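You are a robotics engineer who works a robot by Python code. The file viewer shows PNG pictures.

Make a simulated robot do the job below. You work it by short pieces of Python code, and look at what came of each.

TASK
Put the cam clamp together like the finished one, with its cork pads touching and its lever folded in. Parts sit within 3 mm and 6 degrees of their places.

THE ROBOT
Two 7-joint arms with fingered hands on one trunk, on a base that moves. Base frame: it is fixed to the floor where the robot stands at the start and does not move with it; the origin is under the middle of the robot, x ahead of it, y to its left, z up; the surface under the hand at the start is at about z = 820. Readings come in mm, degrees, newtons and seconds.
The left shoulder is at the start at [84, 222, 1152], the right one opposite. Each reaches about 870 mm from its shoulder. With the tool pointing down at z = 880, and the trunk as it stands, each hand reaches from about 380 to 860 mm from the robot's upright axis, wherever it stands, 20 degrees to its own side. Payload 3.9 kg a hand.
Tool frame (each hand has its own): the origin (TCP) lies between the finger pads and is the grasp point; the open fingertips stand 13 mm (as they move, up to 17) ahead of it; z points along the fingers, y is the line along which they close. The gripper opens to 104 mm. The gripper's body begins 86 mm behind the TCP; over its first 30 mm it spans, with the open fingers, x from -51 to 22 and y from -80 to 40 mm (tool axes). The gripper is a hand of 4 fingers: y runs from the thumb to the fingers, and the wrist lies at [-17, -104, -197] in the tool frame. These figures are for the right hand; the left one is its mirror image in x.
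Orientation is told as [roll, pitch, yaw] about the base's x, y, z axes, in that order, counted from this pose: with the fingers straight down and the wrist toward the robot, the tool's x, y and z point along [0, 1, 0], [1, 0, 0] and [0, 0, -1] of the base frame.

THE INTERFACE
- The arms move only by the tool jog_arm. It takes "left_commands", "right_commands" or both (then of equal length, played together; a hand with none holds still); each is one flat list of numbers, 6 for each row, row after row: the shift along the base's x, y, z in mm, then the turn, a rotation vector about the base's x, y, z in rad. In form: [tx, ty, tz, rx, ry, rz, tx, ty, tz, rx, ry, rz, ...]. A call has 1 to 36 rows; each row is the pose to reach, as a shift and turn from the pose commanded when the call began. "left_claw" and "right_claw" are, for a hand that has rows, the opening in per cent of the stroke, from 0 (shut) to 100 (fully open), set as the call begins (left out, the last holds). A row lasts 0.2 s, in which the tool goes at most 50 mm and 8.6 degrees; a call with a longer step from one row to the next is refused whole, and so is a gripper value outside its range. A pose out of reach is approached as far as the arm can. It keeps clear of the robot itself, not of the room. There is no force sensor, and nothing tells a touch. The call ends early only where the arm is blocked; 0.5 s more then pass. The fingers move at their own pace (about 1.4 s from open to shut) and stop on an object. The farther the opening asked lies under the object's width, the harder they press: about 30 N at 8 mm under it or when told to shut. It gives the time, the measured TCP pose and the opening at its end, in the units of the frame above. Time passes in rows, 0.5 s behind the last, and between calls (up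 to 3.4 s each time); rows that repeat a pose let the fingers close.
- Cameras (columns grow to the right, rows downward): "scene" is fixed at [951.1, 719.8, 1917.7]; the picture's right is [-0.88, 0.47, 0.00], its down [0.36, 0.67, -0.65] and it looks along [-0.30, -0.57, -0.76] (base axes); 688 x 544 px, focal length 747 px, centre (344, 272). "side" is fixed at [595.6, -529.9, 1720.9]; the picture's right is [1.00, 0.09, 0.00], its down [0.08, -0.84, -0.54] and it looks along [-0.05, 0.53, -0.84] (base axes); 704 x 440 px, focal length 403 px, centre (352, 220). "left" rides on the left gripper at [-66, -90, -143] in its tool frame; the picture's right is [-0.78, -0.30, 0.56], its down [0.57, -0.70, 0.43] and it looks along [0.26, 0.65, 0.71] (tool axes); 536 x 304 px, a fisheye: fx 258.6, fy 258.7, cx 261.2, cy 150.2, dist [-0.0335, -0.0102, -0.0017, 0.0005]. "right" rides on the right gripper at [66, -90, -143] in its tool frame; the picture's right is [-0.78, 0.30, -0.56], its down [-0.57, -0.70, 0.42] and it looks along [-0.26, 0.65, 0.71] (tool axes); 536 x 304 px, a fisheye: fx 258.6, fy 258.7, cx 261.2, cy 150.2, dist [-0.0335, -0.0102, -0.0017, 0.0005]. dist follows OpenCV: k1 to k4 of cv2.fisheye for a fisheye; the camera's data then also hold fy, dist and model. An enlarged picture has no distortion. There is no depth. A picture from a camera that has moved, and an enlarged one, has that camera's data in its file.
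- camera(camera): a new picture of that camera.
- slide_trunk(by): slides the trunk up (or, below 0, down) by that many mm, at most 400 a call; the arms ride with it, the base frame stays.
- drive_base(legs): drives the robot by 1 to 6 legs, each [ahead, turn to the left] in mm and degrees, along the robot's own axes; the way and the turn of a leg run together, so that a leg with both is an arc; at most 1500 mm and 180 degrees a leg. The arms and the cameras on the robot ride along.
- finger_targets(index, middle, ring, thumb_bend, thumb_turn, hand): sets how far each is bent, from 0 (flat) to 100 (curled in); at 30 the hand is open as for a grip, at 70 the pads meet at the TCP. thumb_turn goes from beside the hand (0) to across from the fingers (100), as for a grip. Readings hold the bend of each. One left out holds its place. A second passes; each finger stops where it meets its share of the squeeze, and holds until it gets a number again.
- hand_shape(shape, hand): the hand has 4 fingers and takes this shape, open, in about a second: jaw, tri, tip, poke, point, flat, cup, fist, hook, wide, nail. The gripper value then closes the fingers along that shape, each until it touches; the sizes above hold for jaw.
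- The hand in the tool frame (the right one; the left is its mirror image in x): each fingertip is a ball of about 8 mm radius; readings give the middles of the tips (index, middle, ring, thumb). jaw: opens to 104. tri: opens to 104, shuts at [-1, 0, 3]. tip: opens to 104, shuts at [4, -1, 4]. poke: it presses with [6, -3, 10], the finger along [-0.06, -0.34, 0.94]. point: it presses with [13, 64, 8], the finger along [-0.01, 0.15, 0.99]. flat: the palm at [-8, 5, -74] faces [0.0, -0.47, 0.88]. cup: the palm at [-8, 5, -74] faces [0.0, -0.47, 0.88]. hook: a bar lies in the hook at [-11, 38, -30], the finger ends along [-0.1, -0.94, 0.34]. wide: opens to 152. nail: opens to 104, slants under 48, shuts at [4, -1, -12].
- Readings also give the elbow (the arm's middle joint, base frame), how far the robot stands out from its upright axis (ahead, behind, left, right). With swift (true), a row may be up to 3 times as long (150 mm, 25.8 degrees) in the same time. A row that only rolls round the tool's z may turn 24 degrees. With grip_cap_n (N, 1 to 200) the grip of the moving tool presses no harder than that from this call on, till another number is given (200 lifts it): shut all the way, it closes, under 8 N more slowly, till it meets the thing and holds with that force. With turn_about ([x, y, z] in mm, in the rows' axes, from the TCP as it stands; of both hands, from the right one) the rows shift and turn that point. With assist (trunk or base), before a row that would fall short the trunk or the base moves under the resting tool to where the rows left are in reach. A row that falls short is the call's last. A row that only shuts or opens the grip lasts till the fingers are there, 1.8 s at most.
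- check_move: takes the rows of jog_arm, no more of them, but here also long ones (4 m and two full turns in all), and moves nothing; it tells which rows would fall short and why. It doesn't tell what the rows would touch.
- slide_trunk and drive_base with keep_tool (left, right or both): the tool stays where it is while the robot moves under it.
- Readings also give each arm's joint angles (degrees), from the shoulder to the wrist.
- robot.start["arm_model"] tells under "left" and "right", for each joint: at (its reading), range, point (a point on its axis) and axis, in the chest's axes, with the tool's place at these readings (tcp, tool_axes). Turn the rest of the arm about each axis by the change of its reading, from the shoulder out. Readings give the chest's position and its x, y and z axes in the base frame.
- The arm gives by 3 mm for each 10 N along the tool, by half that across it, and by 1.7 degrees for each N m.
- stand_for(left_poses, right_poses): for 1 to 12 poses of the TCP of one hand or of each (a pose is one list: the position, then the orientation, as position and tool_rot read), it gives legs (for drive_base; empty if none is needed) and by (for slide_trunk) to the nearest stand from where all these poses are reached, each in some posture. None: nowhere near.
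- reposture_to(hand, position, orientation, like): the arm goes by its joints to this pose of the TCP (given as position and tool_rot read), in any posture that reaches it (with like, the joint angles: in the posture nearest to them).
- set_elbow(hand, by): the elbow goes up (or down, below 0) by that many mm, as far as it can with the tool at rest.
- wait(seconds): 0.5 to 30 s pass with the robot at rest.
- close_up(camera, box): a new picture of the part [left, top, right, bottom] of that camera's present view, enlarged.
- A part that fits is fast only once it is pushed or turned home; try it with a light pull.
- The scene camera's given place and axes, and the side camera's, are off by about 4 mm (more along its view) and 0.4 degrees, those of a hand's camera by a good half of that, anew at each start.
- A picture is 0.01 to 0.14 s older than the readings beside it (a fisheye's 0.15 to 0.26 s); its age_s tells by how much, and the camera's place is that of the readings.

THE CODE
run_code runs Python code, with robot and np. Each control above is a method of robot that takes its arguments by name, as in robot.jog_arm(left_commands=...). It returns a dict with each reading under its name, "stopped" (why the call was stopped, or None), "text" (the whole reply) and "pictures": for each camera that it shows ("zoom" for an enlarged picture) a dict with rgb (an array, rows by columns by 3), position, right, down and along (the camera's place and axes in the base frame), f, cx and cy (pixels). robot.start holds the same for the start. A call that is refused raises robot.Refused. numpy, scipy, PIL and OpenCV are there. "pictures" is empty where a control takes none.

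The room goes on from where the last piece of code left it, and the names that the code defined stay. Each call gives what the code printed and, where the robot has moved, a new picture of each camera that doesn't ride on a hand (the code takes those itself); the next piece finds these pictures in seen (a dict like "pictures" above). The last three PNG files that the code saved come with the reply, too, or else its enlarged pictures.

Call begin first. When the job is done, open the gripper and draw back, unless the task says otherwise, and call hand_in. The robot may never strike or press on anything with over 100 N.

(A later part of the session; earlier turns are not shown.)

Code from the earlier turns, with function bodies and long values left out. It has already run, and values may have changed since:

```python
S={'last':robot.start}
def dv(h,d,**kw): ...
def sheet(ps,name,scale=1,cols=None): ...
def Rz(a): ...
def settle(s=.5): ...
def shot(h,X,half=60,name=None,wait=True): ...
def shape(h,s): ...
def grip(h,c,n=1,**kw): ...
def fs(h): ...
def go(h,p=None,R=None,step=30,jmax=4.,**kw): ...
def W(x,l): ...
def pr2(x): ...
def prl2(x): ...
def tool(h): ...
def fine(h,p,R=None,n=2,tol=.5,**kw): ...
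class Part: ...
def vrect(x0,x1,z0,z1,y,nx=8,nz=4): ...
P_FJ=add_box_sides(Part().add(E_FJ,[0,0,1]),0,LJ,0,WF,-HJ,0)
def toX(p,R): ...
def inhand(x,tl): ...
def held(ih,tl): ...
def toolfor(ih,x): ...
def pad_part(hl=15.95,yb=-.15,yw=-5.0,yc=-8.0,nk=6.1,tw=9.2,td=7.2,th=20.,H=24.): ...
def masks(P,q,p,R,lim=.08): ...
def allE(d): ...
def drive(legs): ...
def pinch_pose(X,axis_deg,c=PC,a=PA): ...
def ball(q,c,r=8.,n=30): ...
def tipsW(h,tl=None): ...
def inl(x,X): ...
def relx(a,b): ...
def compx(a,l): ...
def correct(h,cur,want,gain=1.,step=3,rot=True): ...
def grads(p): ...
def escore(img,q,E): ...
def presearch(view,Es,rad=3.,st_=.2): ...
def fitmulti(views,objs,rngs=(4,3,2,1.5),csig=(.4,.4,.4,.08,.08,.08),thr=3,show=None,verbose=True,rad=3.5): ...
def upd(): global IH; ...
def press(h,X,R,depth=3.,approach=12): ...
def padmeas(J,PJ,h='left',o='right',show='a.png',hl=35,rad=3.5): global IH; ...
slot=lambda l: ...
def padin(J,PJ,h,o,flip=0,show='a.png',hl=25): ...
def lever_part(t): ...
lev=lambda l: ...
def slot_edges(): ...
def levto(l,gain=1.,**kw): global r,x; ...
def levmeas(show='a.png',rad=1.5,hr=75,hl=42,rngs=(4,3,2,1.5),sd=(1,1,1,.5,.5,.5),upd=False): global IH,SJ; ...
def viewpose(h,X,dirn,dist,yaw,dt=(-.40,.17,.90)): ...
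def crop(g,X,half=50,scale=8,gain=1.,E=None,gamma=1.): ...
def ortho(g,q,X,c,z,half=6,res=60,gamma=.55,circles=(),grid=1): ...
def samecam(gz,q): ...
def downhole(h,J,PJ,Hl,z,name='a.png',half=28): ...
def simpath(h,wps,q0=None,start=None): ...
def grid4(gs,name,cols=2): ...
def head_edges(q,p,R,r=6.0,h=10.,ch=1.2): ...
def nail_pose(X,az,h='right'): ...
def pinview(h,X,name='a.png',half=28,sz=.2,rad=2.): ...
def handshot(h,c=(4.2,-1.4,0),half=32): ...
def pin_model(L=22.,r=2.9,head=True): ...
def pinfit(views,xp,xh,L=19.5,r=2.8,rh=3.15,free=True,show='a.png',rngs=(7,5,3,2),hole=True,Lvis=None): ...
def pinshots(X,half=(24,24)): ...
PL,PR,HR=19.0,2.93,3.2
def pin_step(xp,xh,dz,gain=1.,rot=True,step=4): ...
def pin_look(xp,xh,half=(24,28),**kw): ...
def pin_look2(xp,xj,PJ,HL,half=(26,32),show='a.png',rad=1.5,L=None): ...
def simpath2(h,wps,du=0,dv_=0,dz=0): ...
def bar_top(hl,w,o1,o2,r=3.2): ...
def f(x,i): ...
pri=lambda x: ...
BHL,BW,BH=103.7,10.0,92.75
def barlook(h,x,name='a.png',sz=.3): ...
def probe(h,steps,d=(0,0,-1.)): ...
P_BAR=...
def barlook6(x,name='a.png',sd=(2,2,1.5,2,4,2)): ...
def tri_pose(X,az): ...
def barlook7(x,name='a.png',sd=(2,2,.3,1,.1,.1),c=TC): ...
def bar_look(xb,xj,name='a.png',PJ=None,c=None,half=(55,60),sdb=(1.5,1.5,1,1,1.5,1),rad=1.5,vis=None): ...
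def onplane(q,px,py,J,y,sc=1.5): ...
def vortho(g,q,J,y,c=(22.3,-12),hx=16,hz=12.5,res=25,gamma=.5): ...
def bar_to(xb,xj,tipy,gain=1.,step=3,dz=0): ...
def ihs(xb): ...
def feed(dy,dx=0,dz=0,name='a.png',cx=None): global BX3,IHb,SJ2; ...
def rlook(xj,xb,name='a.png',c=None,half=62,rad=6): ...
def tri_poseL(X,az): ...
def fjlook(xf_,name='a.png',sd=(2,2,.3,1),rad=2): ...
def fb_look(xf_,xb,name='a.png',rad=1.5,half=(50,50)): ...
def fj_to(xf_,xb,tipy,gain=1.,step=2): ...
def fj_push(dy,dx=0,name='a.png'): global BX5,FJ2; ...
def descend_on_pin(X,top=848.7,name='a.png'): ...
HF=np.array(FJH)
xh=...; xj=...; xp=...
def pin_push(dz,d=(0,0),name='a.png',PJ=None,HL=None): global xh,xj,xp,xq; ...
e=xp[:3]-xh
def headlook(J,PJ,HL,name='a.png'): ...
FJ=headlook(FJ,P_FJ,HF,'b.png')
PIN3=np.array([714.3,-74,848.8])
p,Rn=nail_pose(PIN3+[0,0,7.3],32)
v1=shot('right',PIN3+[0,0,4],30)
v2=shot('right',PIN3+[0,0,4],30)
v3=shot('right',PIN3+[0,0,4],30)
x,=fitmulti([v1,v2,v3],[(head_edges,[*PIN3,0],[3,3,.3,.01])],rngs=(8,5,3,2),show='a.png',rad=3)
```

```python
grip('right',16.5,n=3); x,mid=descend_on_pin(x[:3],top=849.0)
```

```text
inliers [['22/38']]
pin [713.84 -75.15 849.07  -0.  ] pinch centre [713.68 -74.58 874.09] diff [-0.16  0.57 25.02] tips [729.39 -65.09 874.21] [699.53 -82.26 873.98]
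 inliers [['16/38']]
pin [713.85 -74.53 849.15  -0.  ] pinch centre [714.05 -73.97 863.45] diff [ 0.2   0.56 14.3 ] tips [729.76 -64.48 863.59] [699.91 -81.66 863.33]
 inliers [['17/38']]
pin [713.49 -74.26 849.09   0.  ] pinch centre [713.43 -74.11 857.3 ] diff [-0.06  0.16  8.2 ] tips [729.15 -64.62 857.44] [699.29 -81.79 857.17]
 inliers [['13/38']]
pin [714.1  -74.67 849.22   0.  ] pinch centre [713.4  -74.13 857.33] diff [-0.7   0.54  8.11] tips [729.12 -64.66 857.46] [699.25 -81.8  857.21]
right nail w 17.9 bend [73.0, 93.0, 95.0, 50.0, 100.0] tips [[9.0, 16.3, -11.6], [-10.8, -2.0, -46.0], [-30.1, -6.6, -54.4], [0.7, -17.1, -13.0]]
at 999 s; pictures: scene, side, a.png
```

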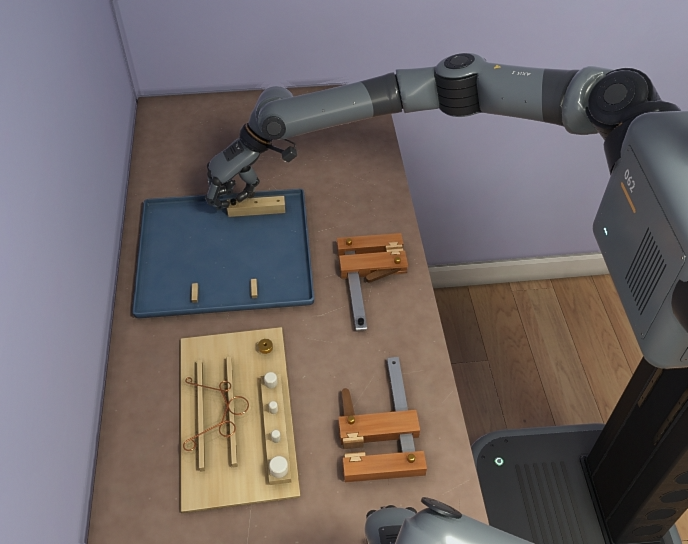

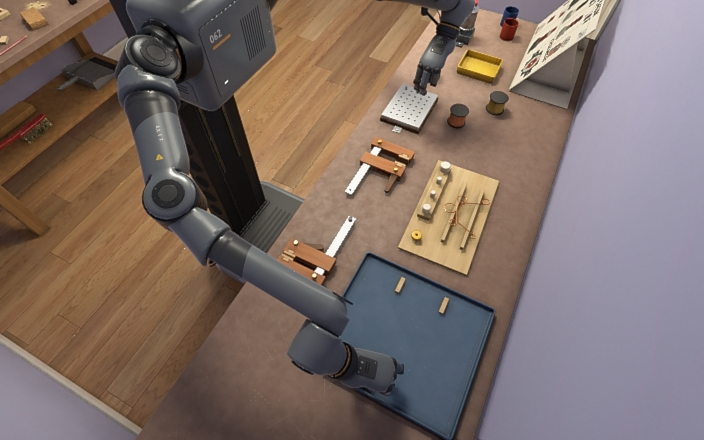

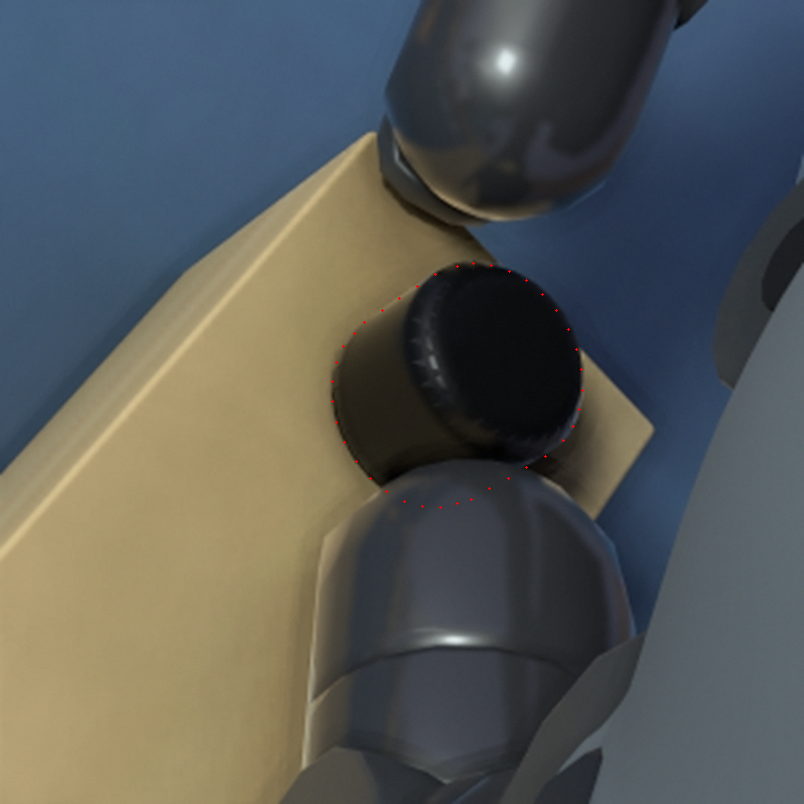

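```python
grip('right',0,n=4,grip_cap_n=5); fs('right'); x,mid=pinview('right',x[:3],'a.png')
IHp=inhand([*x[:3],0,0,0],tool('right'))
dv('right',[0,0,10],step=2); a=handshot('right'); dv('right',[0,0,16],step=2); c=handshot('right'); dv('right',[0,0,40],step=8); b=handshot('right'); fs('right'); sheet([a,c,b],'b.png',1)
```

```text
right nail w 8.6 bend [75.0, 99.0, 100.0, 50.0, 100.0] tips [[8.5, 9.8, -12.3], [-11.1, -3.6, -53.9], [-30.1, -6.5, -60.8], [-0.5, -13.2, -14.2]]
 inliers [['10/38']]
pin [714.12 -75.15 849.32  -0.  ] pinch centre [713.53 -74.2  857.13] diff [-0.59  0.96  7.82] tips [723.11 -67.   857.66] [703.41 -81.99 858.36]
right pos [716.07 -76.72 855.6 ] rot [ 1.  -2.5 15.9] w 8.3 | cmd [716.6  -77.42 853.33] [ 0.76 -2.58 15.64] | J [ 53  57 -55  51  96 -41 -23] elb [ 283.  -45. 1135.] | stop None t 1002.9
right pos [717.38 -78.34 871.6 ] rot [ 1.  -2.5 15.9] w 8.3 | cmd [716.6  -77.42 869.33] [ 0.76 -2.58 15.64] | J [ 55  59 -58  54  98 -41 -22] elb [ 279.  -48. 1148.] | stop None t 1005.5
right pos [717.78 -77.75 910.7 ] rot [ 1.1 -2.7 16. ] w 8.3 | cmd [716.6  -77.42 909.33] [ 0.76 -2.58 15.64] | J [ 57  63 -58  58  97 -44 -18] elb [ 270.  -63. 1163.] | stop None t 1007.4
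right nail w 8.3 bend [75.0, 100.0, 100.0, 50.0, 100.0] tips [[8.5, 9.8, -12.3], [-10.9, -3.2, -56.2], [-29.6, -4.7, -63.8], [1.1, -13.2, -14.2]]
at 1008 s; pictures: scene, side, a.png, b.png
```

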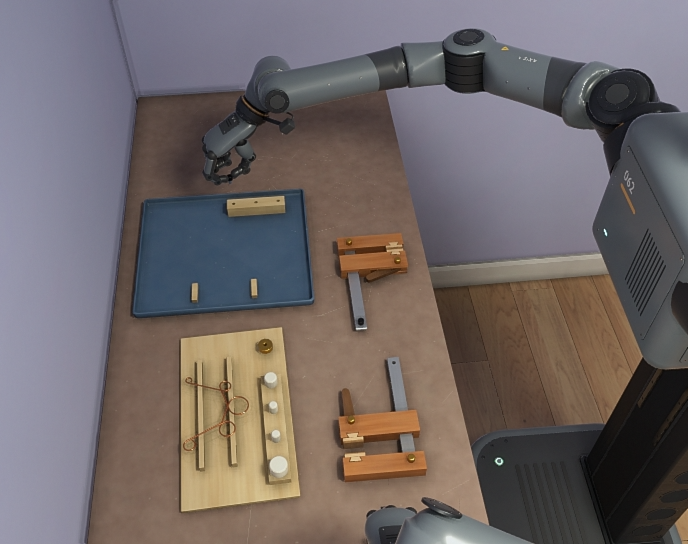

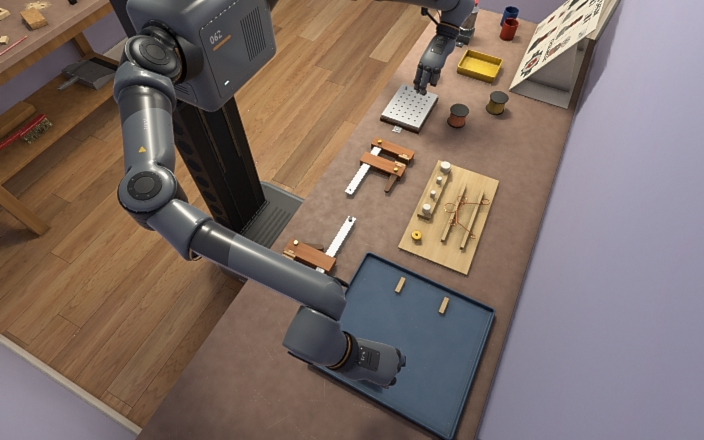

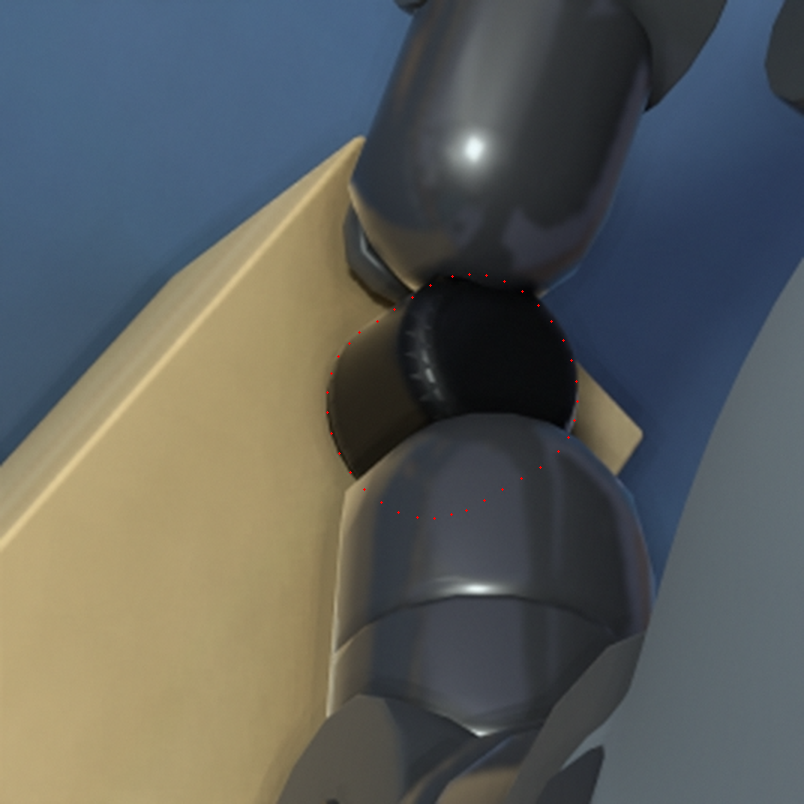

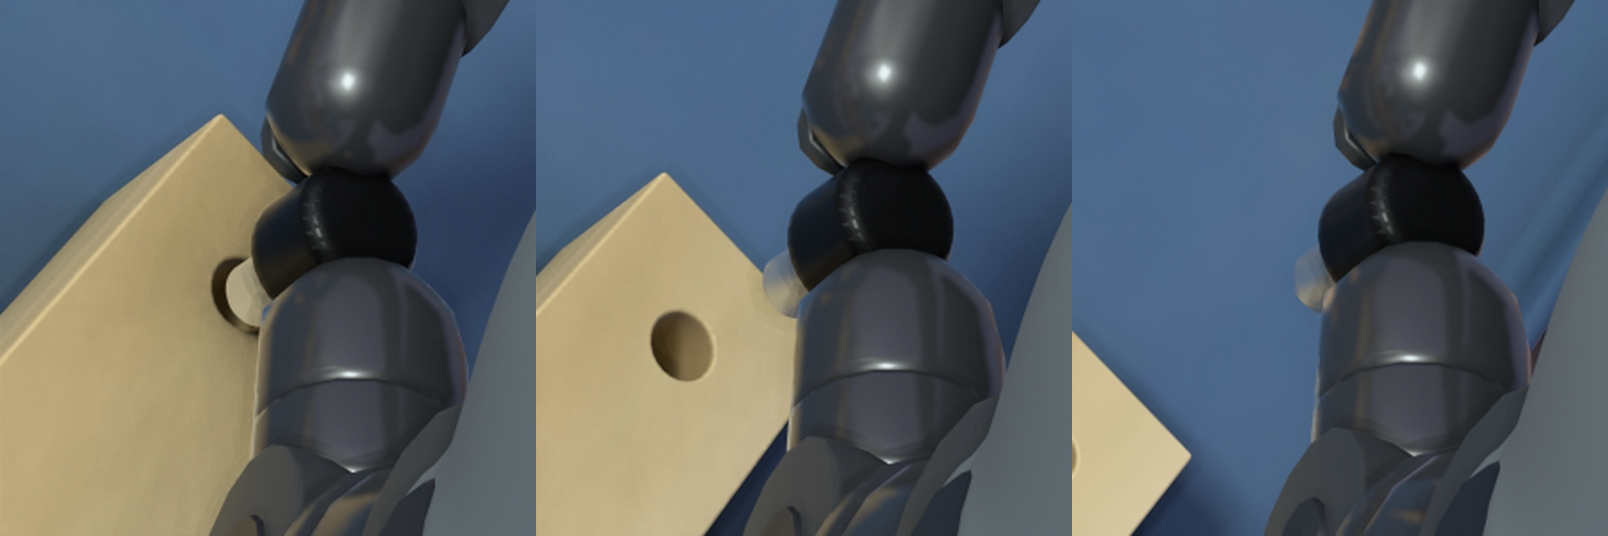

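```python
go('right',(600,150,950),Rn); Rn2=Rz(8)@Rn; go('right',(480,320,930),Rn2); go('left',(505,530,940),[0,0,-92])
BXA=compx(FJ,[22.15,13.3-BH,-9.3,90,0,0]); H3=W(BXA,[-BH,0,0]); print(BXA,H3)
p,_=toolfor(IHp,[H3[0],H3[1],H3[2]+10+22,8,0,0])
go('right',p+[0,0,30],Rn2,step=15); fine('right',p,Rn2,step=8); settle()
xq=held(IHp,tool('right')); print(xq)
P_END=Part()
for E,n in P_BAR.L: P_END.add(E[E[:,0]<-40],*n)
vv=pinshots(H3+[0,0,18],(32,40)); sheet(vv,'b.png',1.4)
for L in (8,9,10,11):
    xb,xp=fitmulti(vv,[(P_END,BXA,[2,2,1,.5,.3,.3]),(pin_model(L,PR),xq,[2,2,2,.01,3,3])],rngs=(8,5,3,2),rad=2,thr=2,show='a.png' if L==10 else None); print(L,xb,xp,W(xp,[0,0,-L])-W(xb,[-BH,0,0]))
```

```text
right pos [600.33 148.29 951.6 ] rot [ 1.1 -2.7 15.9] w 8.2 | cmd [600. 150. 950.] [ 0.76 -2.58 15.64] | J [ 49  78 -62 117  52 -46  48] elb [ 212. -104. 1190.] | stop None t 1014.0
right pos [478.88 321.35 930.4 ] rot [ 0.9 -2.6 23.5] w 8.7 | cmd [480. 320. 930.] [ 0.76 -2.58 23.64] | J [ 47  62 -68 135  28 -65  66] elb [ 252.  -69. 1128.] | stop None t 1016.5
left pos [505.1  530.97 941.8 ] rot [  0.1  -0.1 -92. ] w 36.9 | cmd [505. 530. 940.] [  0.   0. -92.] | J [ 27  52 -21 114  90 -84 -45] elb [ 229.  806. 1060.] | stop None t 1018.2
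[445.25 422.71 835.34  89.37   0.     0.  ] [444.23 329.97 835.34]
right pos [445.48 329.26 895.  ] rot [ 1.  -2.6 23.5] w 8.7 | cmd [446.91 327.99 892.81] [ 0.76 -2.58 23.64] | J [ 41  60 -73 136  18 -66  70] elb [ 236.  -66. 1095.] | stop None t 1019.5
right at [445.82 328.5  863.19] [ 0.99 -2.61 23.58] want [446.91 327.99 862.81]
[443.22 330.61 867.77   7.72  -0.05  -0.06]
 inliers [['42/60', '23/70'], ['69/70', '24/70']]
8 [445.28 422.42 835.89  89.5    0.41  -0.13] [443.07 331.2  867.32   7.72   4.35   1.77] [-1.74  2.1  23.65]
 inliers [['42/60', '33/70'], ['68/70', '31/70']]
9 [445.31 422.48 835.91  89.5    0.39  -0.15] [443.09 331.11 867.42   7.72   1.64   1.65] [-1.71  1.6  22.76]
 inliers [['43/60', '34/70'], ['70/70', '34/70']]
10 [445.4  422.14 835.45  89.51   0.24  -0.1 ] [443.08 330.93 867.61   7.72  -0.07  -1.38] [-1.3   1.56 22.33]
 inliers [['42/60', '24/70'], ['69/70', '32/70']]
11 [445.29 422.38 835.82  89.5    0.4   -0.13] [442.98 331.08 867.67   7.72   0.6    0.47] [-1.61  1.54 21.05]
at 1023 s; pictures: scene, side, b.png, a.png
```

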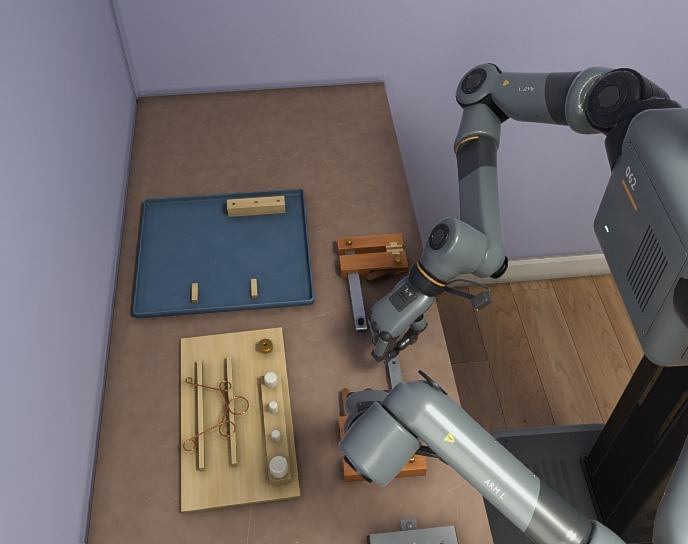

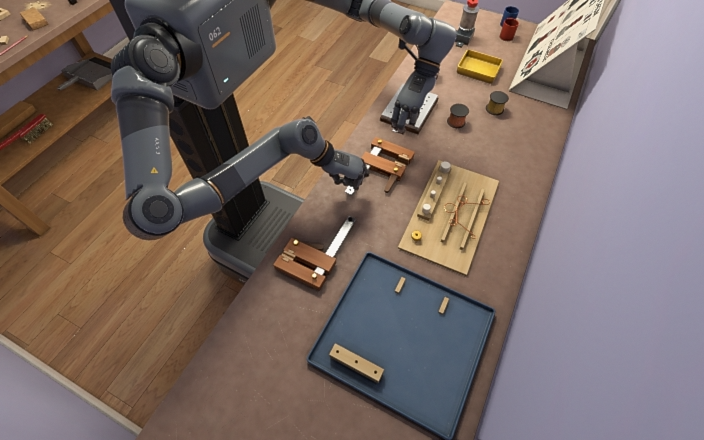

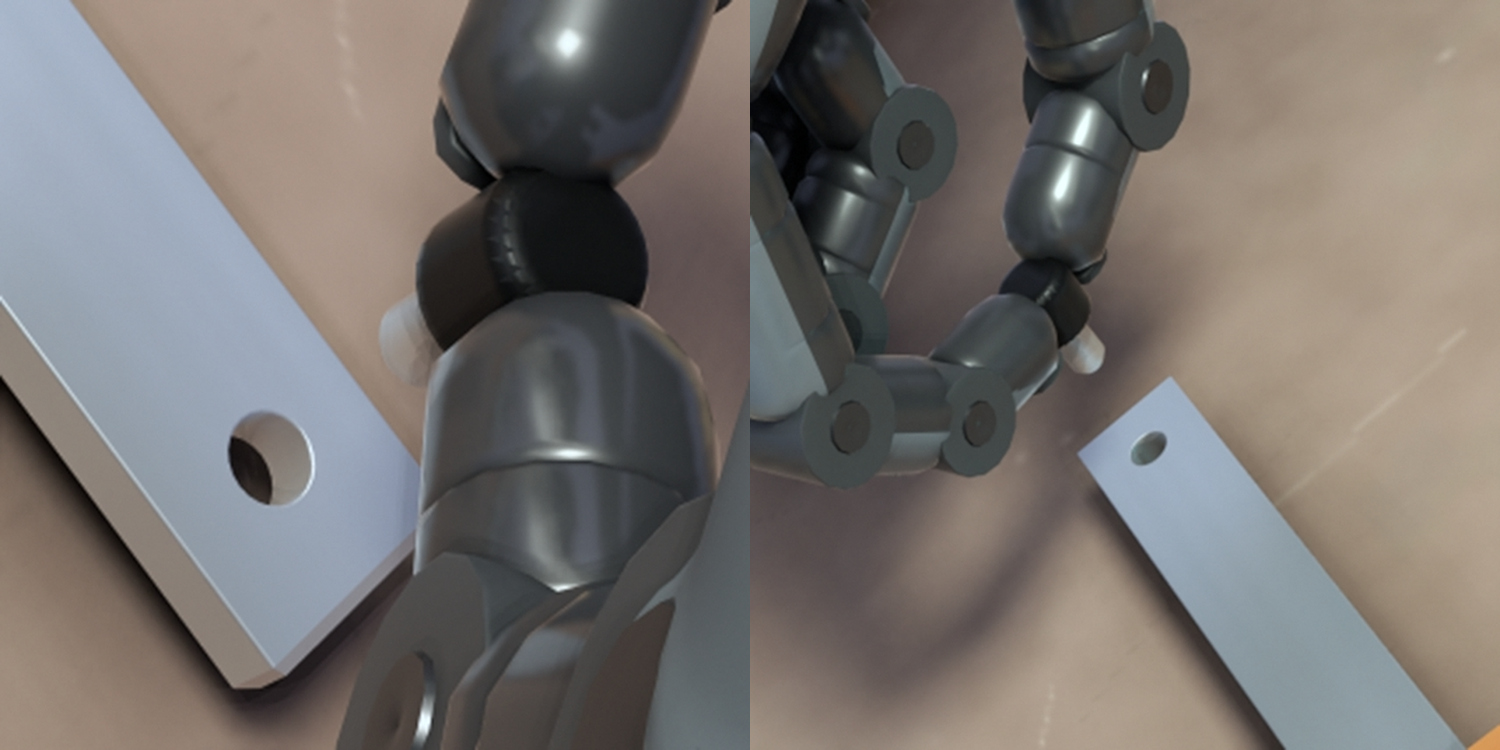

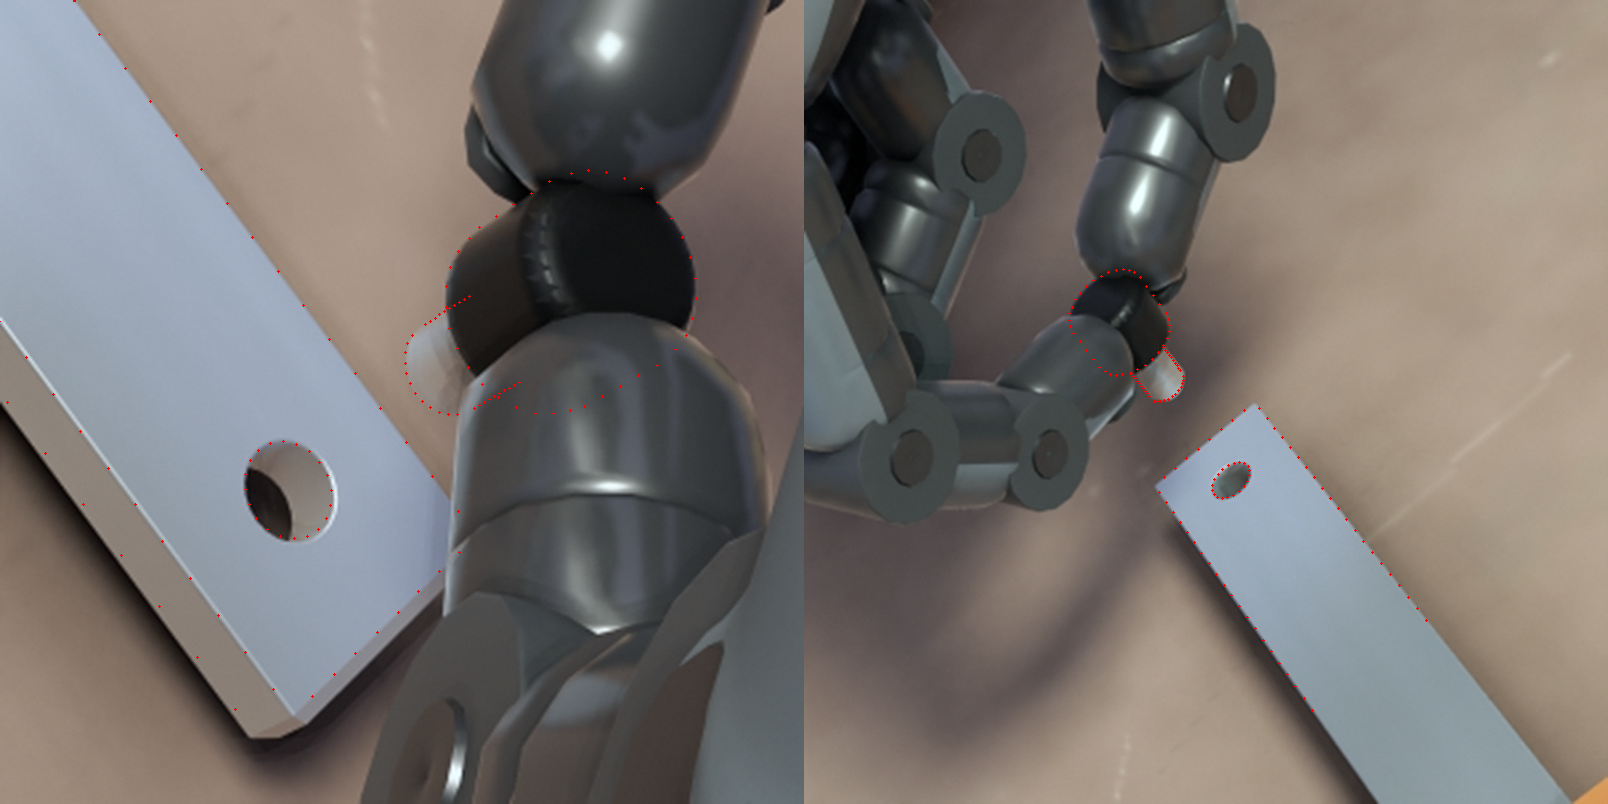

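```python
PL=10.
def end_look(xp,xb,name='a.png'):
    h=W(xb,[-BH,0,0]); vv=pinshots([h[0],h[1]+3,(h[2]+xp[2]+6)/2],(30,38)); S['vv']=vv
    xb,xp=fitmulti(vv,[(P_END,xb,[2,2,1,.5,.3,.3]),(pin_model(PL,PR),xp,[2,2,2,.01,1.5,1.5])],rngs=(7,5,3,2),rad=1.5,thr=2,show=name)
    h=W(xb,[-BH,0,0]); print('hole',h,'pin',xp,'tip-hole',W(xp,[0,0,-PL])-h,'head-hole',xp[:3]-h); return xp,xb,h
xb=np.array([445.35,422.3,835.6,89.5,0,0]); xp=np.array([443.05,331.0,867.6,0,0,0]); xh=W(xb,[-BH,0,0])
xq=pin_step(xp,xh,6.,rot=False); xp,xb,xh=end_look(xq,xb)
for it in range(5):
    xq=pin_step(xp,xh,3.8,gain=.7,rot=False,step=1); xp,xb,xh=end_look(xq,xb)
    e=W(xp,[0,0,-PL])-xh
    if np.linalg.norm(e[:2])<.6: break
print(e)
```

```text
inliers [['32/63', '39/70'], ['65/70', '28/70']]
hole [445.2  329.32 834.54] pin [444.99 330.66 850.8   -0.03  -0.15  -1.24] tip-hole [0.01 1.31 6.26] head-hole [-0.2   1.34 16.25]
 inliers [['33/63', '42/70'], ['57/70', '40/70']]
hole [445.07 328.54 834.51] pin [444.73 328.84 847.36  -0.02  -0.34  -1.32] tip-hole [-0.11  0.24  2.85] head-hole [-0.34  0.3  12.85]
[-0.11  0.24  2.85]
at 1027 s; pictures: scene, side, a.png
```

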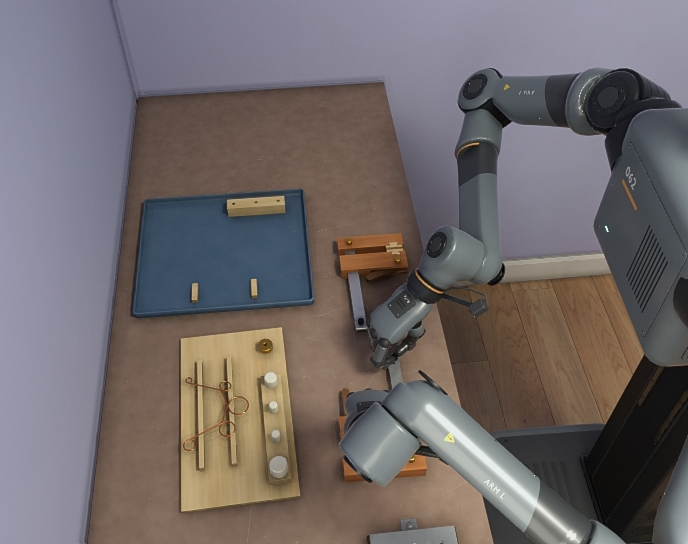

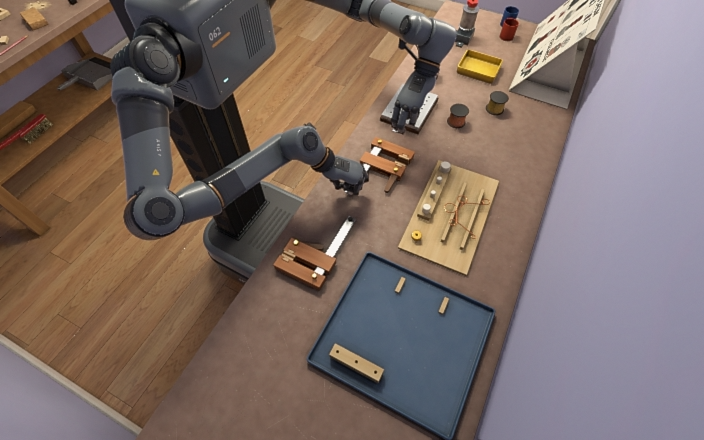

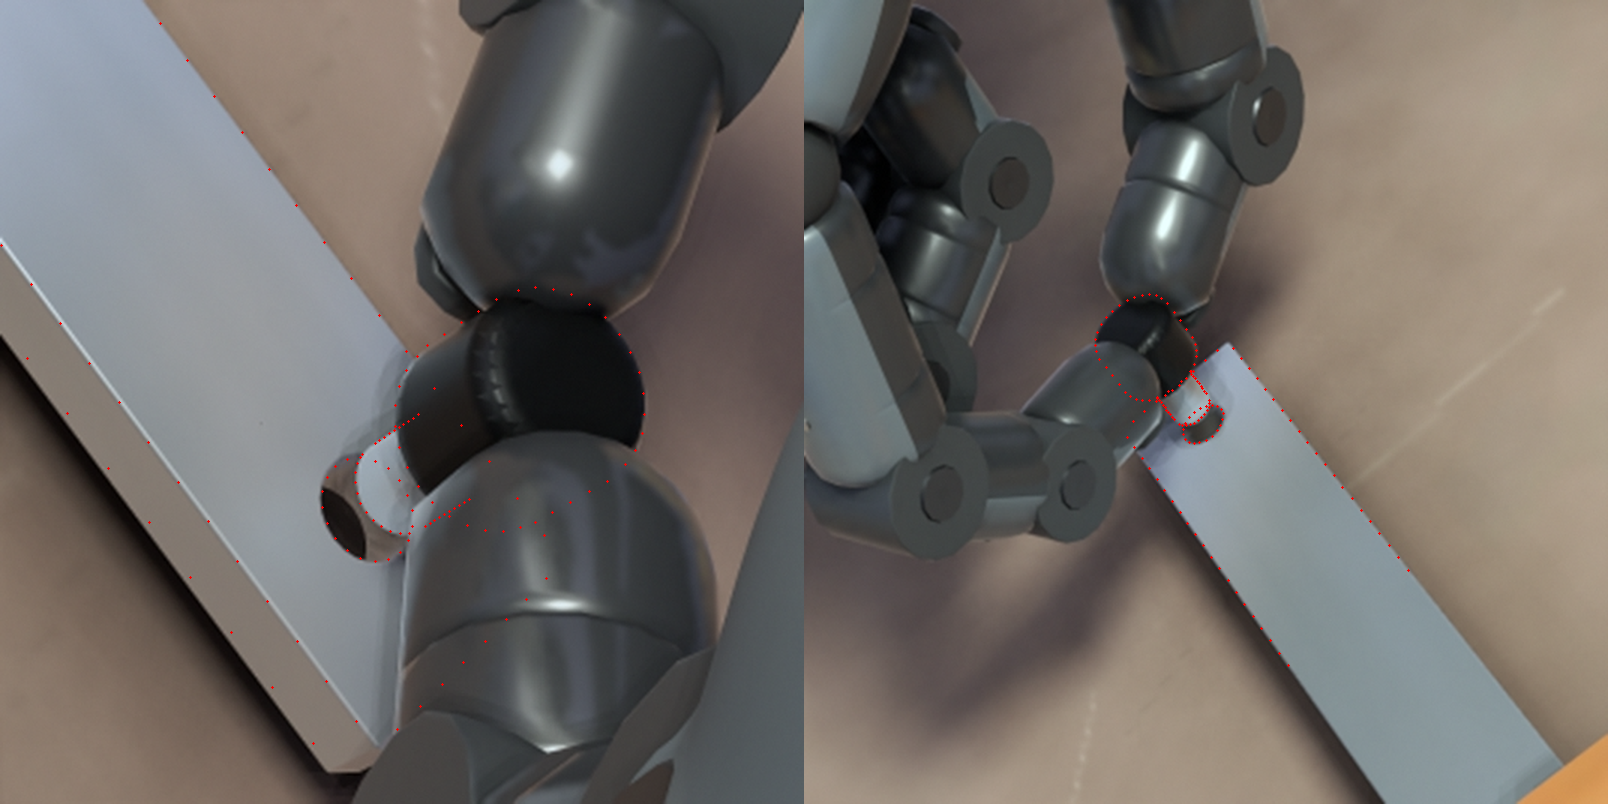

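```python
def end_push(dz,d=(0,0),name='a.png'):
    global xp,xb,xh
    IH=inhand(np.r_[xp[:3],0,0,0],tool('right')); dv('right',[d[0],d[1],-dz],step=1); settle(); xq=held(IH,tool('right')); print('expected',xq)
    vv=pinshots([xh[0],xh[1]+3,(xh[2]+xq[2]+6)/2],(30,38)); S['vv']=vv
    xb,xp=fitmulti(vv,[(P_END,xb,[2,2,2,.5,.3,1]),(head_edges,xq[:4],[2,2,2,.01])],rngs=(7,5,3,2),rad=1.5,show=name,thr=2)
    xh=W(xb,[-BH,0,0]); print('hole',xh,'head-hole',xp[:3]-xh); fs('right')
end_push(7,(.1,-.1))
```

```text
right pos [447.13 327.35 834.7 ] rot [ 1.  -2.6 23.5] w 8.7 | cmd [448.05 326.87 835.47] [ 0.76 -2.58 23.64] | J [ 36  56 -77 128   9 -60  70] elb [ 224.  -59. 1076.] | stop None t 1029.0
expected [444.6  329.52 840.31  -0.02  -0.03   0.03]
 inliers [['30/63', '18/38'], ['47/70', '22/38']]
hole [444.62 329.44 834.64] head-hole [ 0.53 -0.37  5.33]
right nail w 8.7 bend [75.0, 100.0, 100.0, 50.0, 100.0] tips [[8.9, 8.4, -12.5], [-10.9, -3.2, -56.2], [-29.6, -4.7, -63.8], [-0.1, -12.5, -14.8]]
at 1030 s; pictures: scene, side, a.png
```

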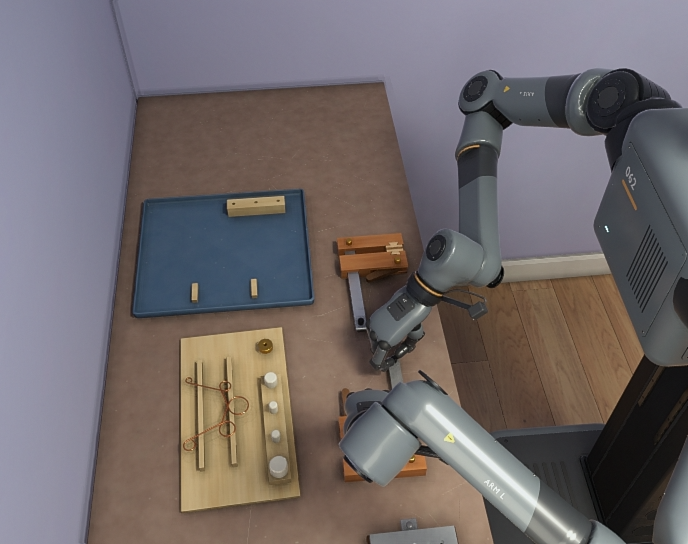

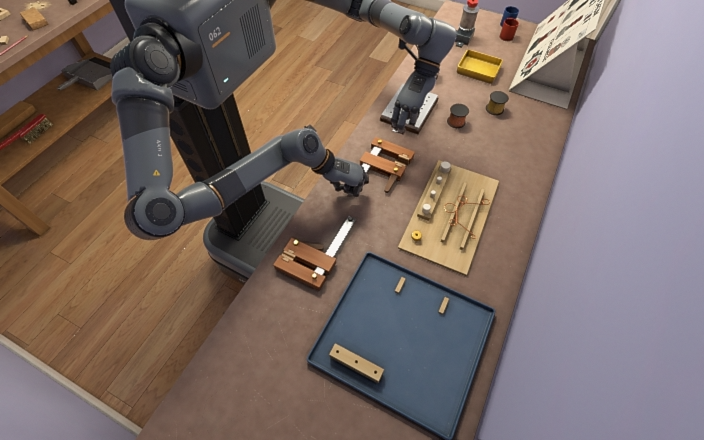

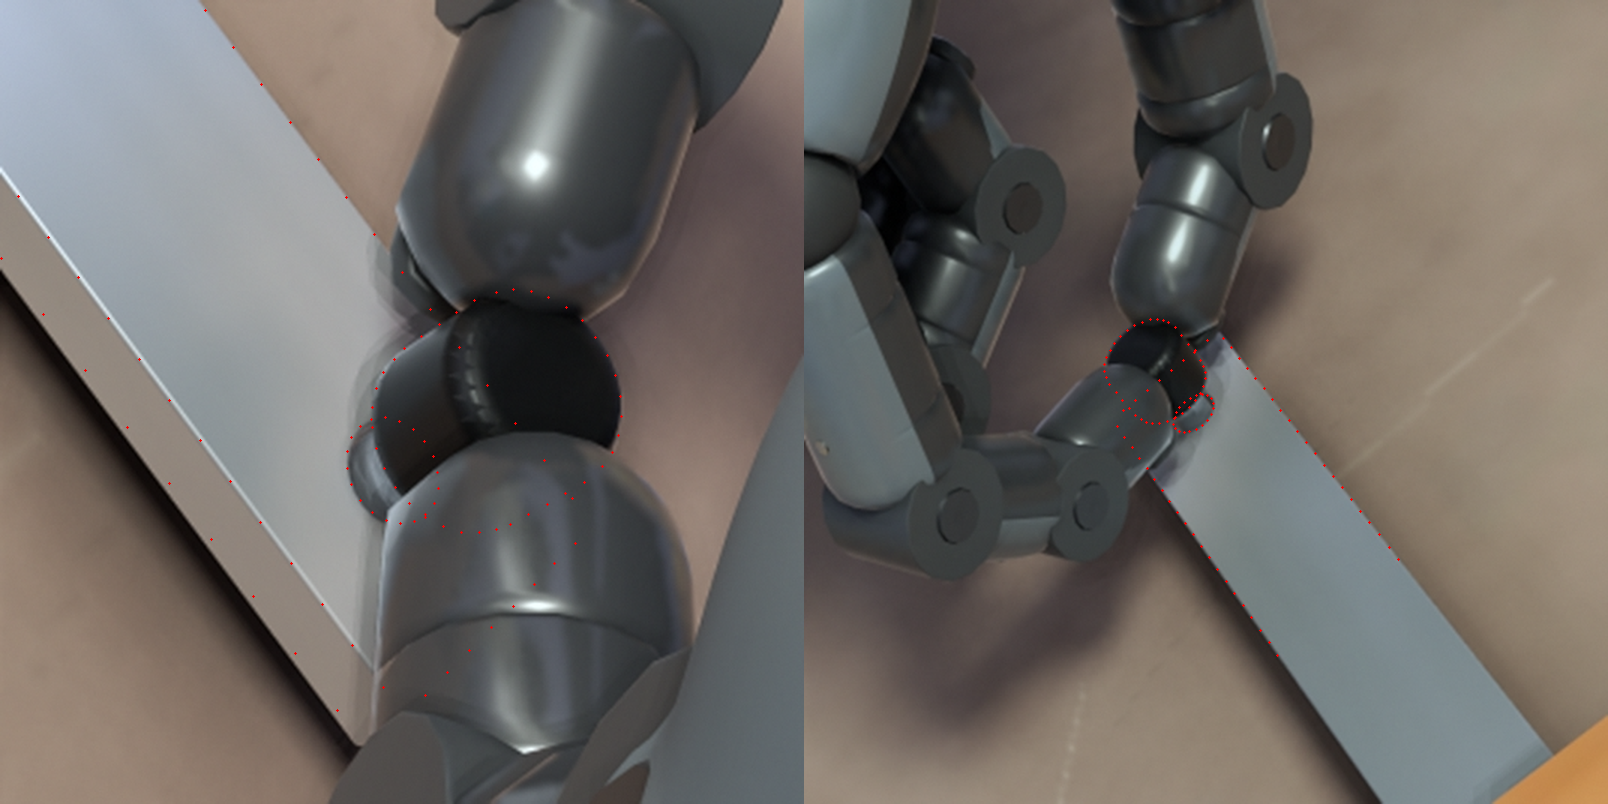

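```python
end_push(4.9,(-.3,.2))
```

```text
right pos [448.62 326.88 832.1 ] rot [ 1.  -2.6 23.5] w 8.7 | cmd [447.75 327.07 830.57] [ 0.76 -2.58 23.64] | J [ 36  56 -77 128   9 -60  70] elb [ 225.  -58. 1076.] | stop None t 1031.2
expected [445.84 328.38 837.1    0.02  -0.02   0.01]
 inliers [['31/64', '14/38'], ['45/70', '19/38']]
hole [445.56 330.26 835.06] head-hole [-0.11 -1.6   1.77]
right nail w 8.7 bend [75.0, 100.0, 100.0, 50.0, 100.0] tips [[8.9, 8.4, -12.5], [-10.9, -3.2, -56.2], [-29.6, -4.7, -63.8], [-0.1, -12.5, -14.8]]
at 1032 s; pictures: scene, side, a.png
```

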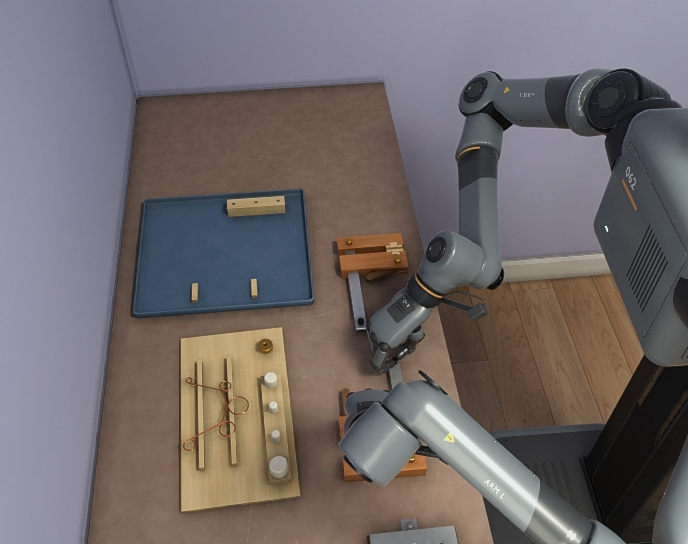

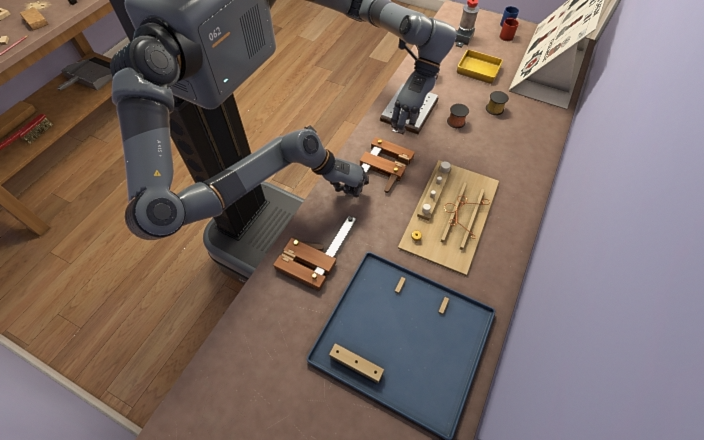

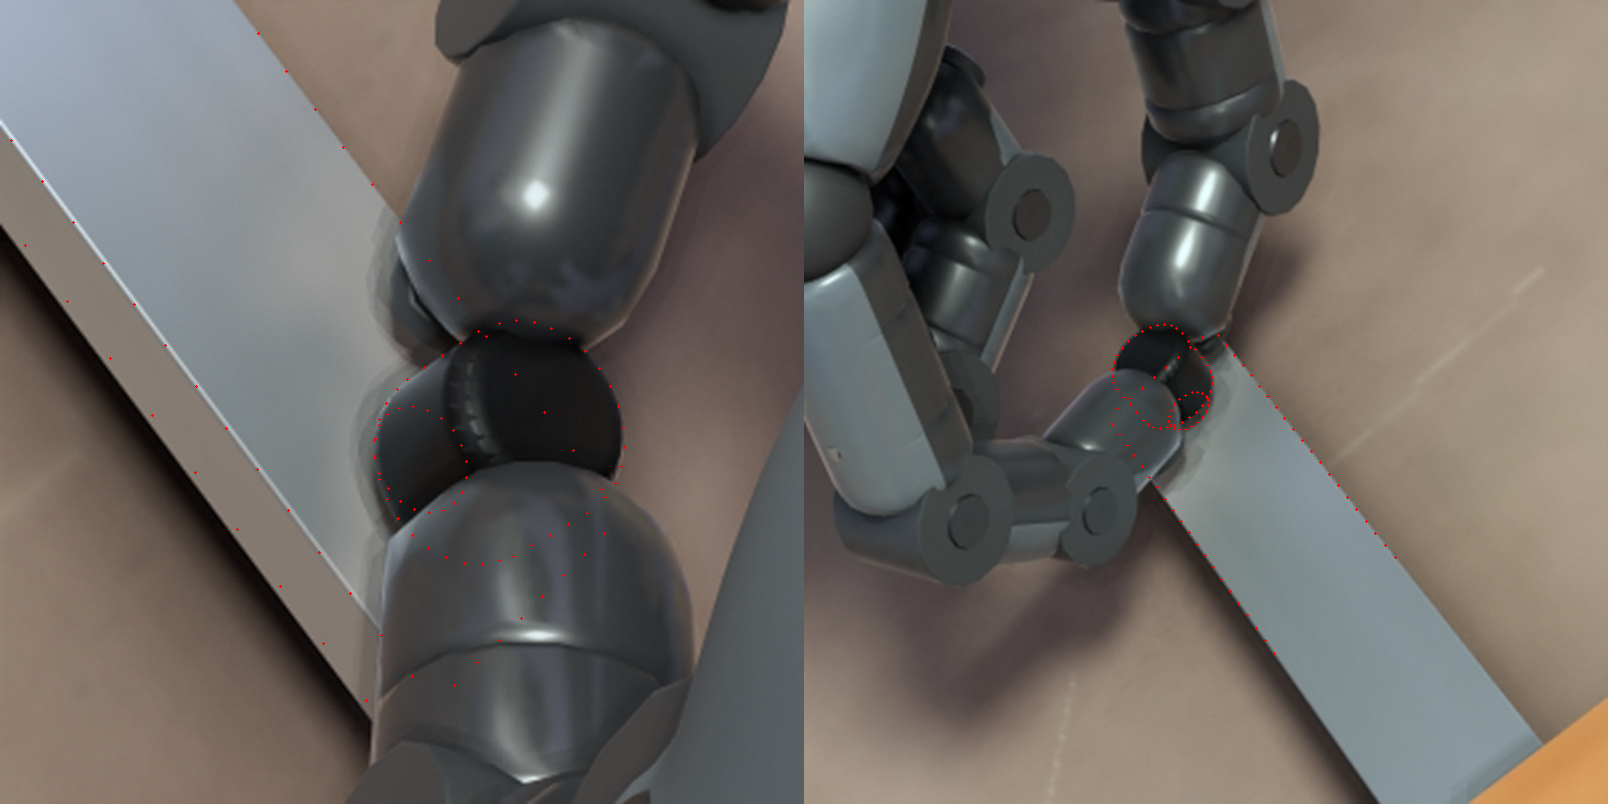

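```python
dv('right',[0,0,-1.3],step=.7); grip('right',22,n=4,grip_cap_n=5); dv('right',[0,0,25],step=5,quiet=True); dv('right',[0,0,35],step=15,quiet=True)
vv=pinshots([xh[0],xh[1]+3,xh[2]+4],(30,38))
xb,xp=fitmulti(vv,[(P_END,xb,[2,2,2,.5,.3,1]),(head_edges,[445.3,329.5,834.5,0],[2,2,2,.01])],rngs=(7,5,3,2),rad=1.5,show='a.png',thr=2); print(xb,xp,inl(xb,xp[:3]))
```

```text
right pos [446.14 327.38 830.  ] rot [ 1.  -2.6 23.5] w 8.7 | cmd [447.75 327.07 829.27] [ 0.76 -2.58 23.64] | J [ 36  56 -77 128   8 -59  70] elb [ 221.  -56. 1072.] | stop None t 1033.1
 inliers [['41/71', '25/38'], ['46/70', '33/38']]
[445.42 422.35 836.28  89.38   0.78  -0.37] [444.13 329.8  835.01   0.  ] [-92.56   0.28  -0.67]
at 1038 s; pictures: scene, side, a.png
```

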